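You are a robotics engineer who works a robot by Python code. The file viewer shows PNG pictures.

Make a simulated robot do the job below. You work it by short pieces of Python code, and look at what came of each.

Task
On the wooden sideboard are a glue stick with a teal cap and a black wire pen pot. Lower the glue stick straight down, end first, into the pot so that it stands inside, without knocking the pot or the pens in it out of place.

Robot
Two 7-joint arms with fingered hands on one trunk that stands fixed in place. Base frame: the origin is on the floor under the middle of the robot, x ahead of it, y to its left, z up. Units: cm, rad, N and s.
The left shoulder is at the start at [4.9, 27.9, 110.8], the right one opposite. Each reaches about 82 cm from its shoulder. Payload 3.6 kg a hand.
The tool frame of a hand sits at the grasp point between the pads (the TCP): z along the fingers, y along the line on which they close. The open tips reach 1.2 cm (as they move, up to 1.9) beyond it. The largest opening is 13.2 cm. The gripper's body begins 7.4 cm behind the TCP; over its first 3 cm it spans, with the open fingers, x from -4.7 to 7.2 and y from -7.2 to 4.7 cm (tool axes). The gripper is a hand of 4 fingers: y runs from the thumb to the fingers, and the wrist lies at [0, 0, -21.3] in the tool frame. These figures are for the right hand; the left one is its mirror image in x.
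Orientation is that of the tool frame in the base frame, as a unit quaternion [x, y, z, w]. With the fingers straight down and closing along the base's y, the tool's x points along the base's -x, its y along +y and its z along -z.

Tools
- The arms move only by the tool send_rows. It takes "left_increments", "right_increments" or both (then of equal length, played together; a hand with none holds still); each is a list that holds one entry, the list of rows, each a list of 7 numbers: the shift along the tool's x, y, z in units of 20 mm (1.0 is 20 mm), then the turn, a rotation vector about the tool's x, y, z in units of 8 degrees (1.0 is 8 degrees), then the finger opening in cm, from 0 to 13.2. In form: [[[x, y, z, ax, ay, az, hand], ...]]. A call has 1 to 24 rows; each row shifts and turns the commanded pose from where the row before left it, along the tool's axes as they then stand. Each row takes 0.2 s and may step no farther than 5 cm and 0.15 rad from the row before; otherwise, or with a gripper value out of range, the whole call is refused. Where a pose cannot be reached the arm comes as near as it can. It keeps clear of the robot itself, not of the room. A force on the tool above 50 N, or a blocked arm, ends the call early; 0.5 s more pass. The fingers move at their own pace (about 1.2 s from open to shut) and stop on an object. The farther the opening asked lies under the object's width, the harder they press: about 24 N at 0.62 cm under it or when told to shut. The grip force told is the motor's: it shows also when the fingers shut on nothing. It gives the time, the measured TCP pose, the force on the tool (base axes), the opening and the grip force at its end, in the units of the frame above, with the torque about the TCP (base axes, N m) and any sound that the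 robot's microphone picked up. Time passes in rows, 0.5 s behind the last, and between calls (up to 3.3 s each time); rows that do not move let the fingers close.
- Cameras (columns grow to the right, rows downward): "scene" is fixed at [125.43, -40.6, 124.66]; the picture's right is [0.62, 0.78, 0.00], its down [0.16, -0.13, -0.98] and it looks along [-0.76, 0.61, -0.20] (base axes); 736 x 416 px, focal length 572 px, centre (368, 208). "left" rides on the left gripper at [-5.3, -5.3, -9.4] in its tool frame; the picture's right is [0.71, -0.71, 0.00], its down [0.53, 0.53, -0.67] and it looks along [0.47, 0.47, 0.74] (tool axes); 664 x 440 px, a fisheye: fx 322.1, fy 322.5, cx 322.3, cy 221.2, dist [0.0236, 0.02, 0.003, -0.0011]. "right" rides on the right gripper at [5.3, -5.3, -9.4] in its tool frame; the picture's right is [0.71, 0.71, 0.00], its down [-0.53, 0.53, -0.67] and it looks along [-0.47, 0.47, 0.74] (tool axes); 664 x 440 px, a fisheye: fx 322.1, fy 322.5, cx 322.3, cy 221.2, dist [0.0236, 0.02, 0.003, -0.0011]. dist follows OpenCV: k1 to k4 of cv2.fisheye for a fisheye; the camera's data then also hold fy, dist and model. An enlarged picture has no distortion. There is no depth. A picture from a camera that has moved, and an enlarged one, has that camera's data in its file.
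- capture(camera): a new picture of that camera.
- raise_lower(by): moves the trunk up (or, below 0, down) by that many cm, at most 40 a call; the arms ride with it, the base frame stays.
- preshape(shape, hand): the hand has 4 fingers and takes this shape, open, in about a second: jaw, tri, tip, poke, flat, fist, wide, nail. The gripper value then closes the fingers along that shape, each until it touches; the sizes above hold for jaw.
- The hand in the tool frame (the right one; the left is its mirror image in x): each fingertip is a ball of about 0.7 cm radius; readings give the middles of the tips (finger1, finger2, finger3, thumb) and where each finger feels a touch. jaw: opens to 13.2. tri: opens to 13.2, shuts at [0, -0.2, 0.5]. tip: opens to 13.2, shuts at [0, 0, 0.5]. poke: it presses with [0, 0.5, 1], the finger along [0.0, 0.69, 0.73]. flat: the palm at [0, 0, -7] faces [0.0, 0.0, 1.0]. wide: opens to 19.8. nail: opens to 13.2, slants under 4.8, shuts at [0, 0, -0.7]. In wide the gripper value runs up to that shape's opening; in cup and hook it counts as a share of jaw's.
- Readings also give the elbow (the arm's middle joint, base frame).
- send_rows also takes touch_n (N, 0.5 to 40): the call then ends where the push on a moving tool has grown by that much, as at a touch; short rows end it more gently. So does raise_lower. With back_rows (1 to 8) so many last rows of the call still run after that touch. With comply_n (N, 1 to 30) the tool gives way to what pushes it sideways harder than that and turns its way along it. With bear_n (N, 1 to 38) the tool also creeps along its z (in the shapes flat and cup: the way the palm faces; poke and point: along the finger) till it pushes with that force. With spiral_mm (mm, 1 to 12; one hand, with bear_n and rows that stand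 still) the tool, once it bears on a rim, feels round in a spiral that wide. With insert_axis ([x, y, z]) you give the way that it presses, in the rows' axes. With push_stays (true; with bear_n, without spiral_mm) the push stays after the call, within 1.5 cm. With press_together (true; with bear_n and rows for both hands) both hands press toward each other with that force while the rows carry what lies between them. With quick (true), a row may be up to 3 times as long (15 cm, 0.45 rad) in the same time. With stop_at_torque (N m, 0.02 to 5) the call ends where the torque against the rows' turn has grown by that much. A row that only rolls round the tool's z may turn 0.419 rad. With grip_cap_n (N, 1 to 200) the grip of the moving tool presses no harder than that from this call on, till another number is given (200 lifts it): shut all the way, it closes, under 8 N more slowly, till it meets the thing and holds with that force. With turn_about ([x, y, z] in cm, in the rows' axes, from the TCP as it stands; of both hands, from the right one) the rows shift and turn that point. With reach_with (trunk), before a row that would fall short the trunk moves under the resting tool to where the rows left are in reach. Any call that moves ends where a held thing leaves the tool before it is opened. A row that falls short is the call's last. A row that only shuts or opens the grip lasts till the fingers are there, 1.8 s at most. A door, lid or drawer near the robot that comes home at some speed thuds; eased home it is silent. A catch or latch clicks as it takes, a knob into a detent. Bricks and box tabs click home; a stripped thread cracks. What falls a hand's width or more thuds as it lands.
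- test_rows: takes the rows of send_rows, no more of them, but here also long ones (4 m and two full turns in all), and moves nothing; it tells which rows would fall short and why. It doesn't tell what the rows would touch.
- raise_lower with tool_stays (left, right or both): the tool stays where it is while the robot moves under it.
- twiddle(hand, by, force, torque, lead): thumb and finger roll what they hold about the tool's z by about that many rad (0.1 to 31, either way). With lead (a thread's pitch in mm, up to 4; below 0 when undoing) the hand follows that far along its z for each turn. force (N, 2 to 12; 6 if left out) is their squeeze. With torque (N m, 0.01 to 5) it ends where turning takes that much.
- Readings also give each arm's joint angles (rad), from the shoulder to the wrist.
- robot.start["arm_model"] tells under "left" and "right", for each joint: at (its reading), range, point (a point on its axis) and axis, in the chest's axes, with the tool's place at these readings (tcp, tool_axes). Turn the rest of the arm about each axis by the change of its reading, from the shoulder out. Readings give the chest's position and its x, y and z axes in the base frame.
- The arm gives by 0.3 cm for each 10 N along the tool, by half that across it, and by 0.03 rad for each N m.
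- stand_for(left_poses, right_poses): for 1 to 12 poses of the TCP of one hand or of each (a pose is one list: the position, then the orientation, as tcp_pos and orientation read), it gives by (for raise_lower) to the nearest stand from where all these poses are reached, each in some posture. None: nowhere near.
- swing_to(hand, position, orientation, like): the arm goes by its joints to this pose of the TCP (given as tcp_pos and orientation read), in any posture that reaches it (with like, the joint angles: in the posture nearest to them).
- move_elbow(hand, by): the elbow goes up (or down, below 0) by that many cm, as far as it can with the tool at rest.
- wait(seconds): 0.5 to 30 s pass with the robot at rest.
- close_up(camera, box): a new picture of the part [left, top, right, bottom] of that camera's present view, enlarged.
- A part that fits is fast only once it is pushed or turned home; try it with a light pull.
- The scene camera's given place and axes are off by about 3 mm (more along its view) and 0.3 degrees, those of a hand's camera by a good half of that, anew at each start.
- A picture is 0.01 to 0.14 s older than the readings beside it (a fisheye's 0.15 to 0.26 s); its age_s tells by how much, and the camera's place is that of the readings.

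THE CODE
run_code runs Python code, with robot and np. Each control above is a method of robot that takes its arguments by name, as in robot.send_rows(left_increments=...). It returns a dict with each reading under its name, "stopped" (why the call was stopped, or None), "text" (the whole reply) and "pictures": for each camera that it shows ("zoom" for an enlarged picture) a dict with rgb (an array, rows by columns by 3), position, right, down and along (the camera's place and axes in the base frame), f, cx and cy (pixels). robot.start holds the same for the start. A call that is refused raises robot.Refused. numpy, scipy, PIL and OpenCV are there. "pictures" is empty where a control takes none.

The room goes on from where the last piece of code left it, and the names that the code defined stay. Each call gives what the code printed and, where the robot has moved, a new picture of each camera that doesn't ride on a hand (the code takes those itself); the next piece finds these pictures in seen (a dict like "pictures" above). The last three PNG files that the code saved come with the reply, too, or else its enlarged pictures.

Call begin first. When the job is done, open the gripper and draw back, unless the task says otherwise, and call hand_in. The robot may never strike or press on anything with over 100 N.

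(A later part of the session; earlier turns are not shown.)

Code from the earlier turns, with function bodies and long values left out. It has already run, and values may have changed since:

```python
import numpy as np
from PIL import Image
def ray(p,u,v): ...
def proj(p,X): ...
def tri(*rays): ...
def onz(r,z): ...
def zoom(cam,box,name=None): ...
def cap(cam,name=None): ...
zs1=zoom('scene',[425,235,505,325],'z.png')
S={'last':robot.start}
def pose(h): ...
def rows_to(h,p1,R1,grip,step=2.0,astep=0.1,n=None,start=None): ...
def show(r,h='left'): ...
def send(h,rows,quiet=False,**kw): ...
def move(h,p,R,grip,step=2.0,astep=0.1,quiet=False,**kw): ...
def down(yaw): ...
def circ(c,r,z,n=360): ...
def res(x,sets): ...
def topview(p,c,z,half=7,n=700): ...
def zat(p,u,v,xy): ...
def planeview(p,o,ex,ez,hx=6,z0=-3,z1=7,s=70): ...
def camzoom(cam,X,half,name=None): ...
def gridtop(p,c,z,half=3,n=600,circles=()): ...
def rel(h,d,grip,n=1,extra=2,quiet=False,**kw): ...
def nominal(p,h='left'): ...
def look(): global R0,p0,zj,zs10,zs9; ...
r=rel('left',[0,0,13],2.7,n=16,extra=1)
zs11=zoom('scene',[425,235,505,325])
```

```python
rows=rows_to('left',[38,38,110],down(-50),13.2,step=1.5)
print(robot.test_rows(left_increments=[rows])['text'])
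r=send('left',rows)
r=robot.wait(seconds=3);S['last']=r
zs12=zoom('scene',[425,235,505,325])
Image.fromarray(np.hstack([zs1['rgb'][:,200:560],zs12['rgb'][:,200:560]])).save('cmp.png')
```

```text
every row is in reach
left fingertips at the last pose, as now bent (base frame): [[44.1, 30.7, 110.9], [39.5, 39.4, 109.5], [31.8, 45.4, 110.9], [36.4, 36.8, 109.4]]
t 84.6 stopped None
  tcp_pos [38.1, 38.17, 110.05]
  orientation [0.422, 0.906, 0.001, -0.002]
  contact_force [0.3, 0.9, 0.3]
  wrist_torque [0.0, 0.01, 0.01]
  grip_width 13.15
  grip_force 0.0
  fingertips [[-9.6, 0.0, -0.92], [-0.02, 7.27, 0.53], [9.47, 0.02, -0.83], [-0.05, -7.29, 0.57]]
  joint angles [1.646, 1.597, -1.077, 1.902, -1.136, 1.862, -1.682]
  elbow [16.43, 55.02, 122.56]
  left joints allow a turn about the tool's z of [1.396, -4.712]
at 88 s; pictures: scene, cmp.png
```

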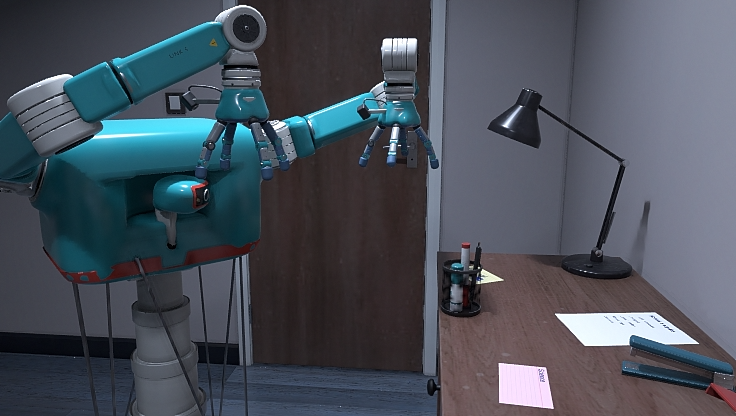

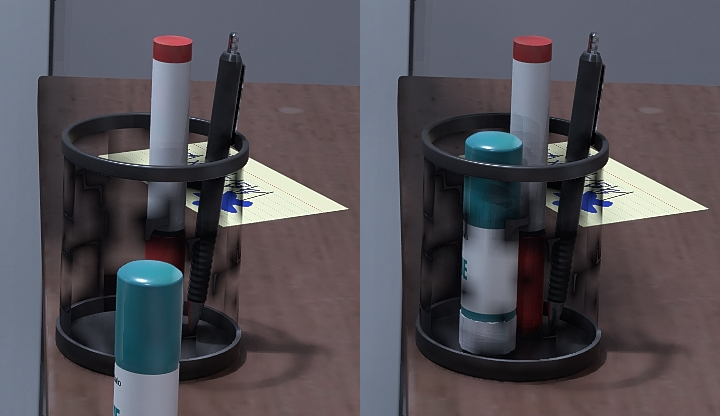

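Request:
hand_in()

```text
Handed in.
```

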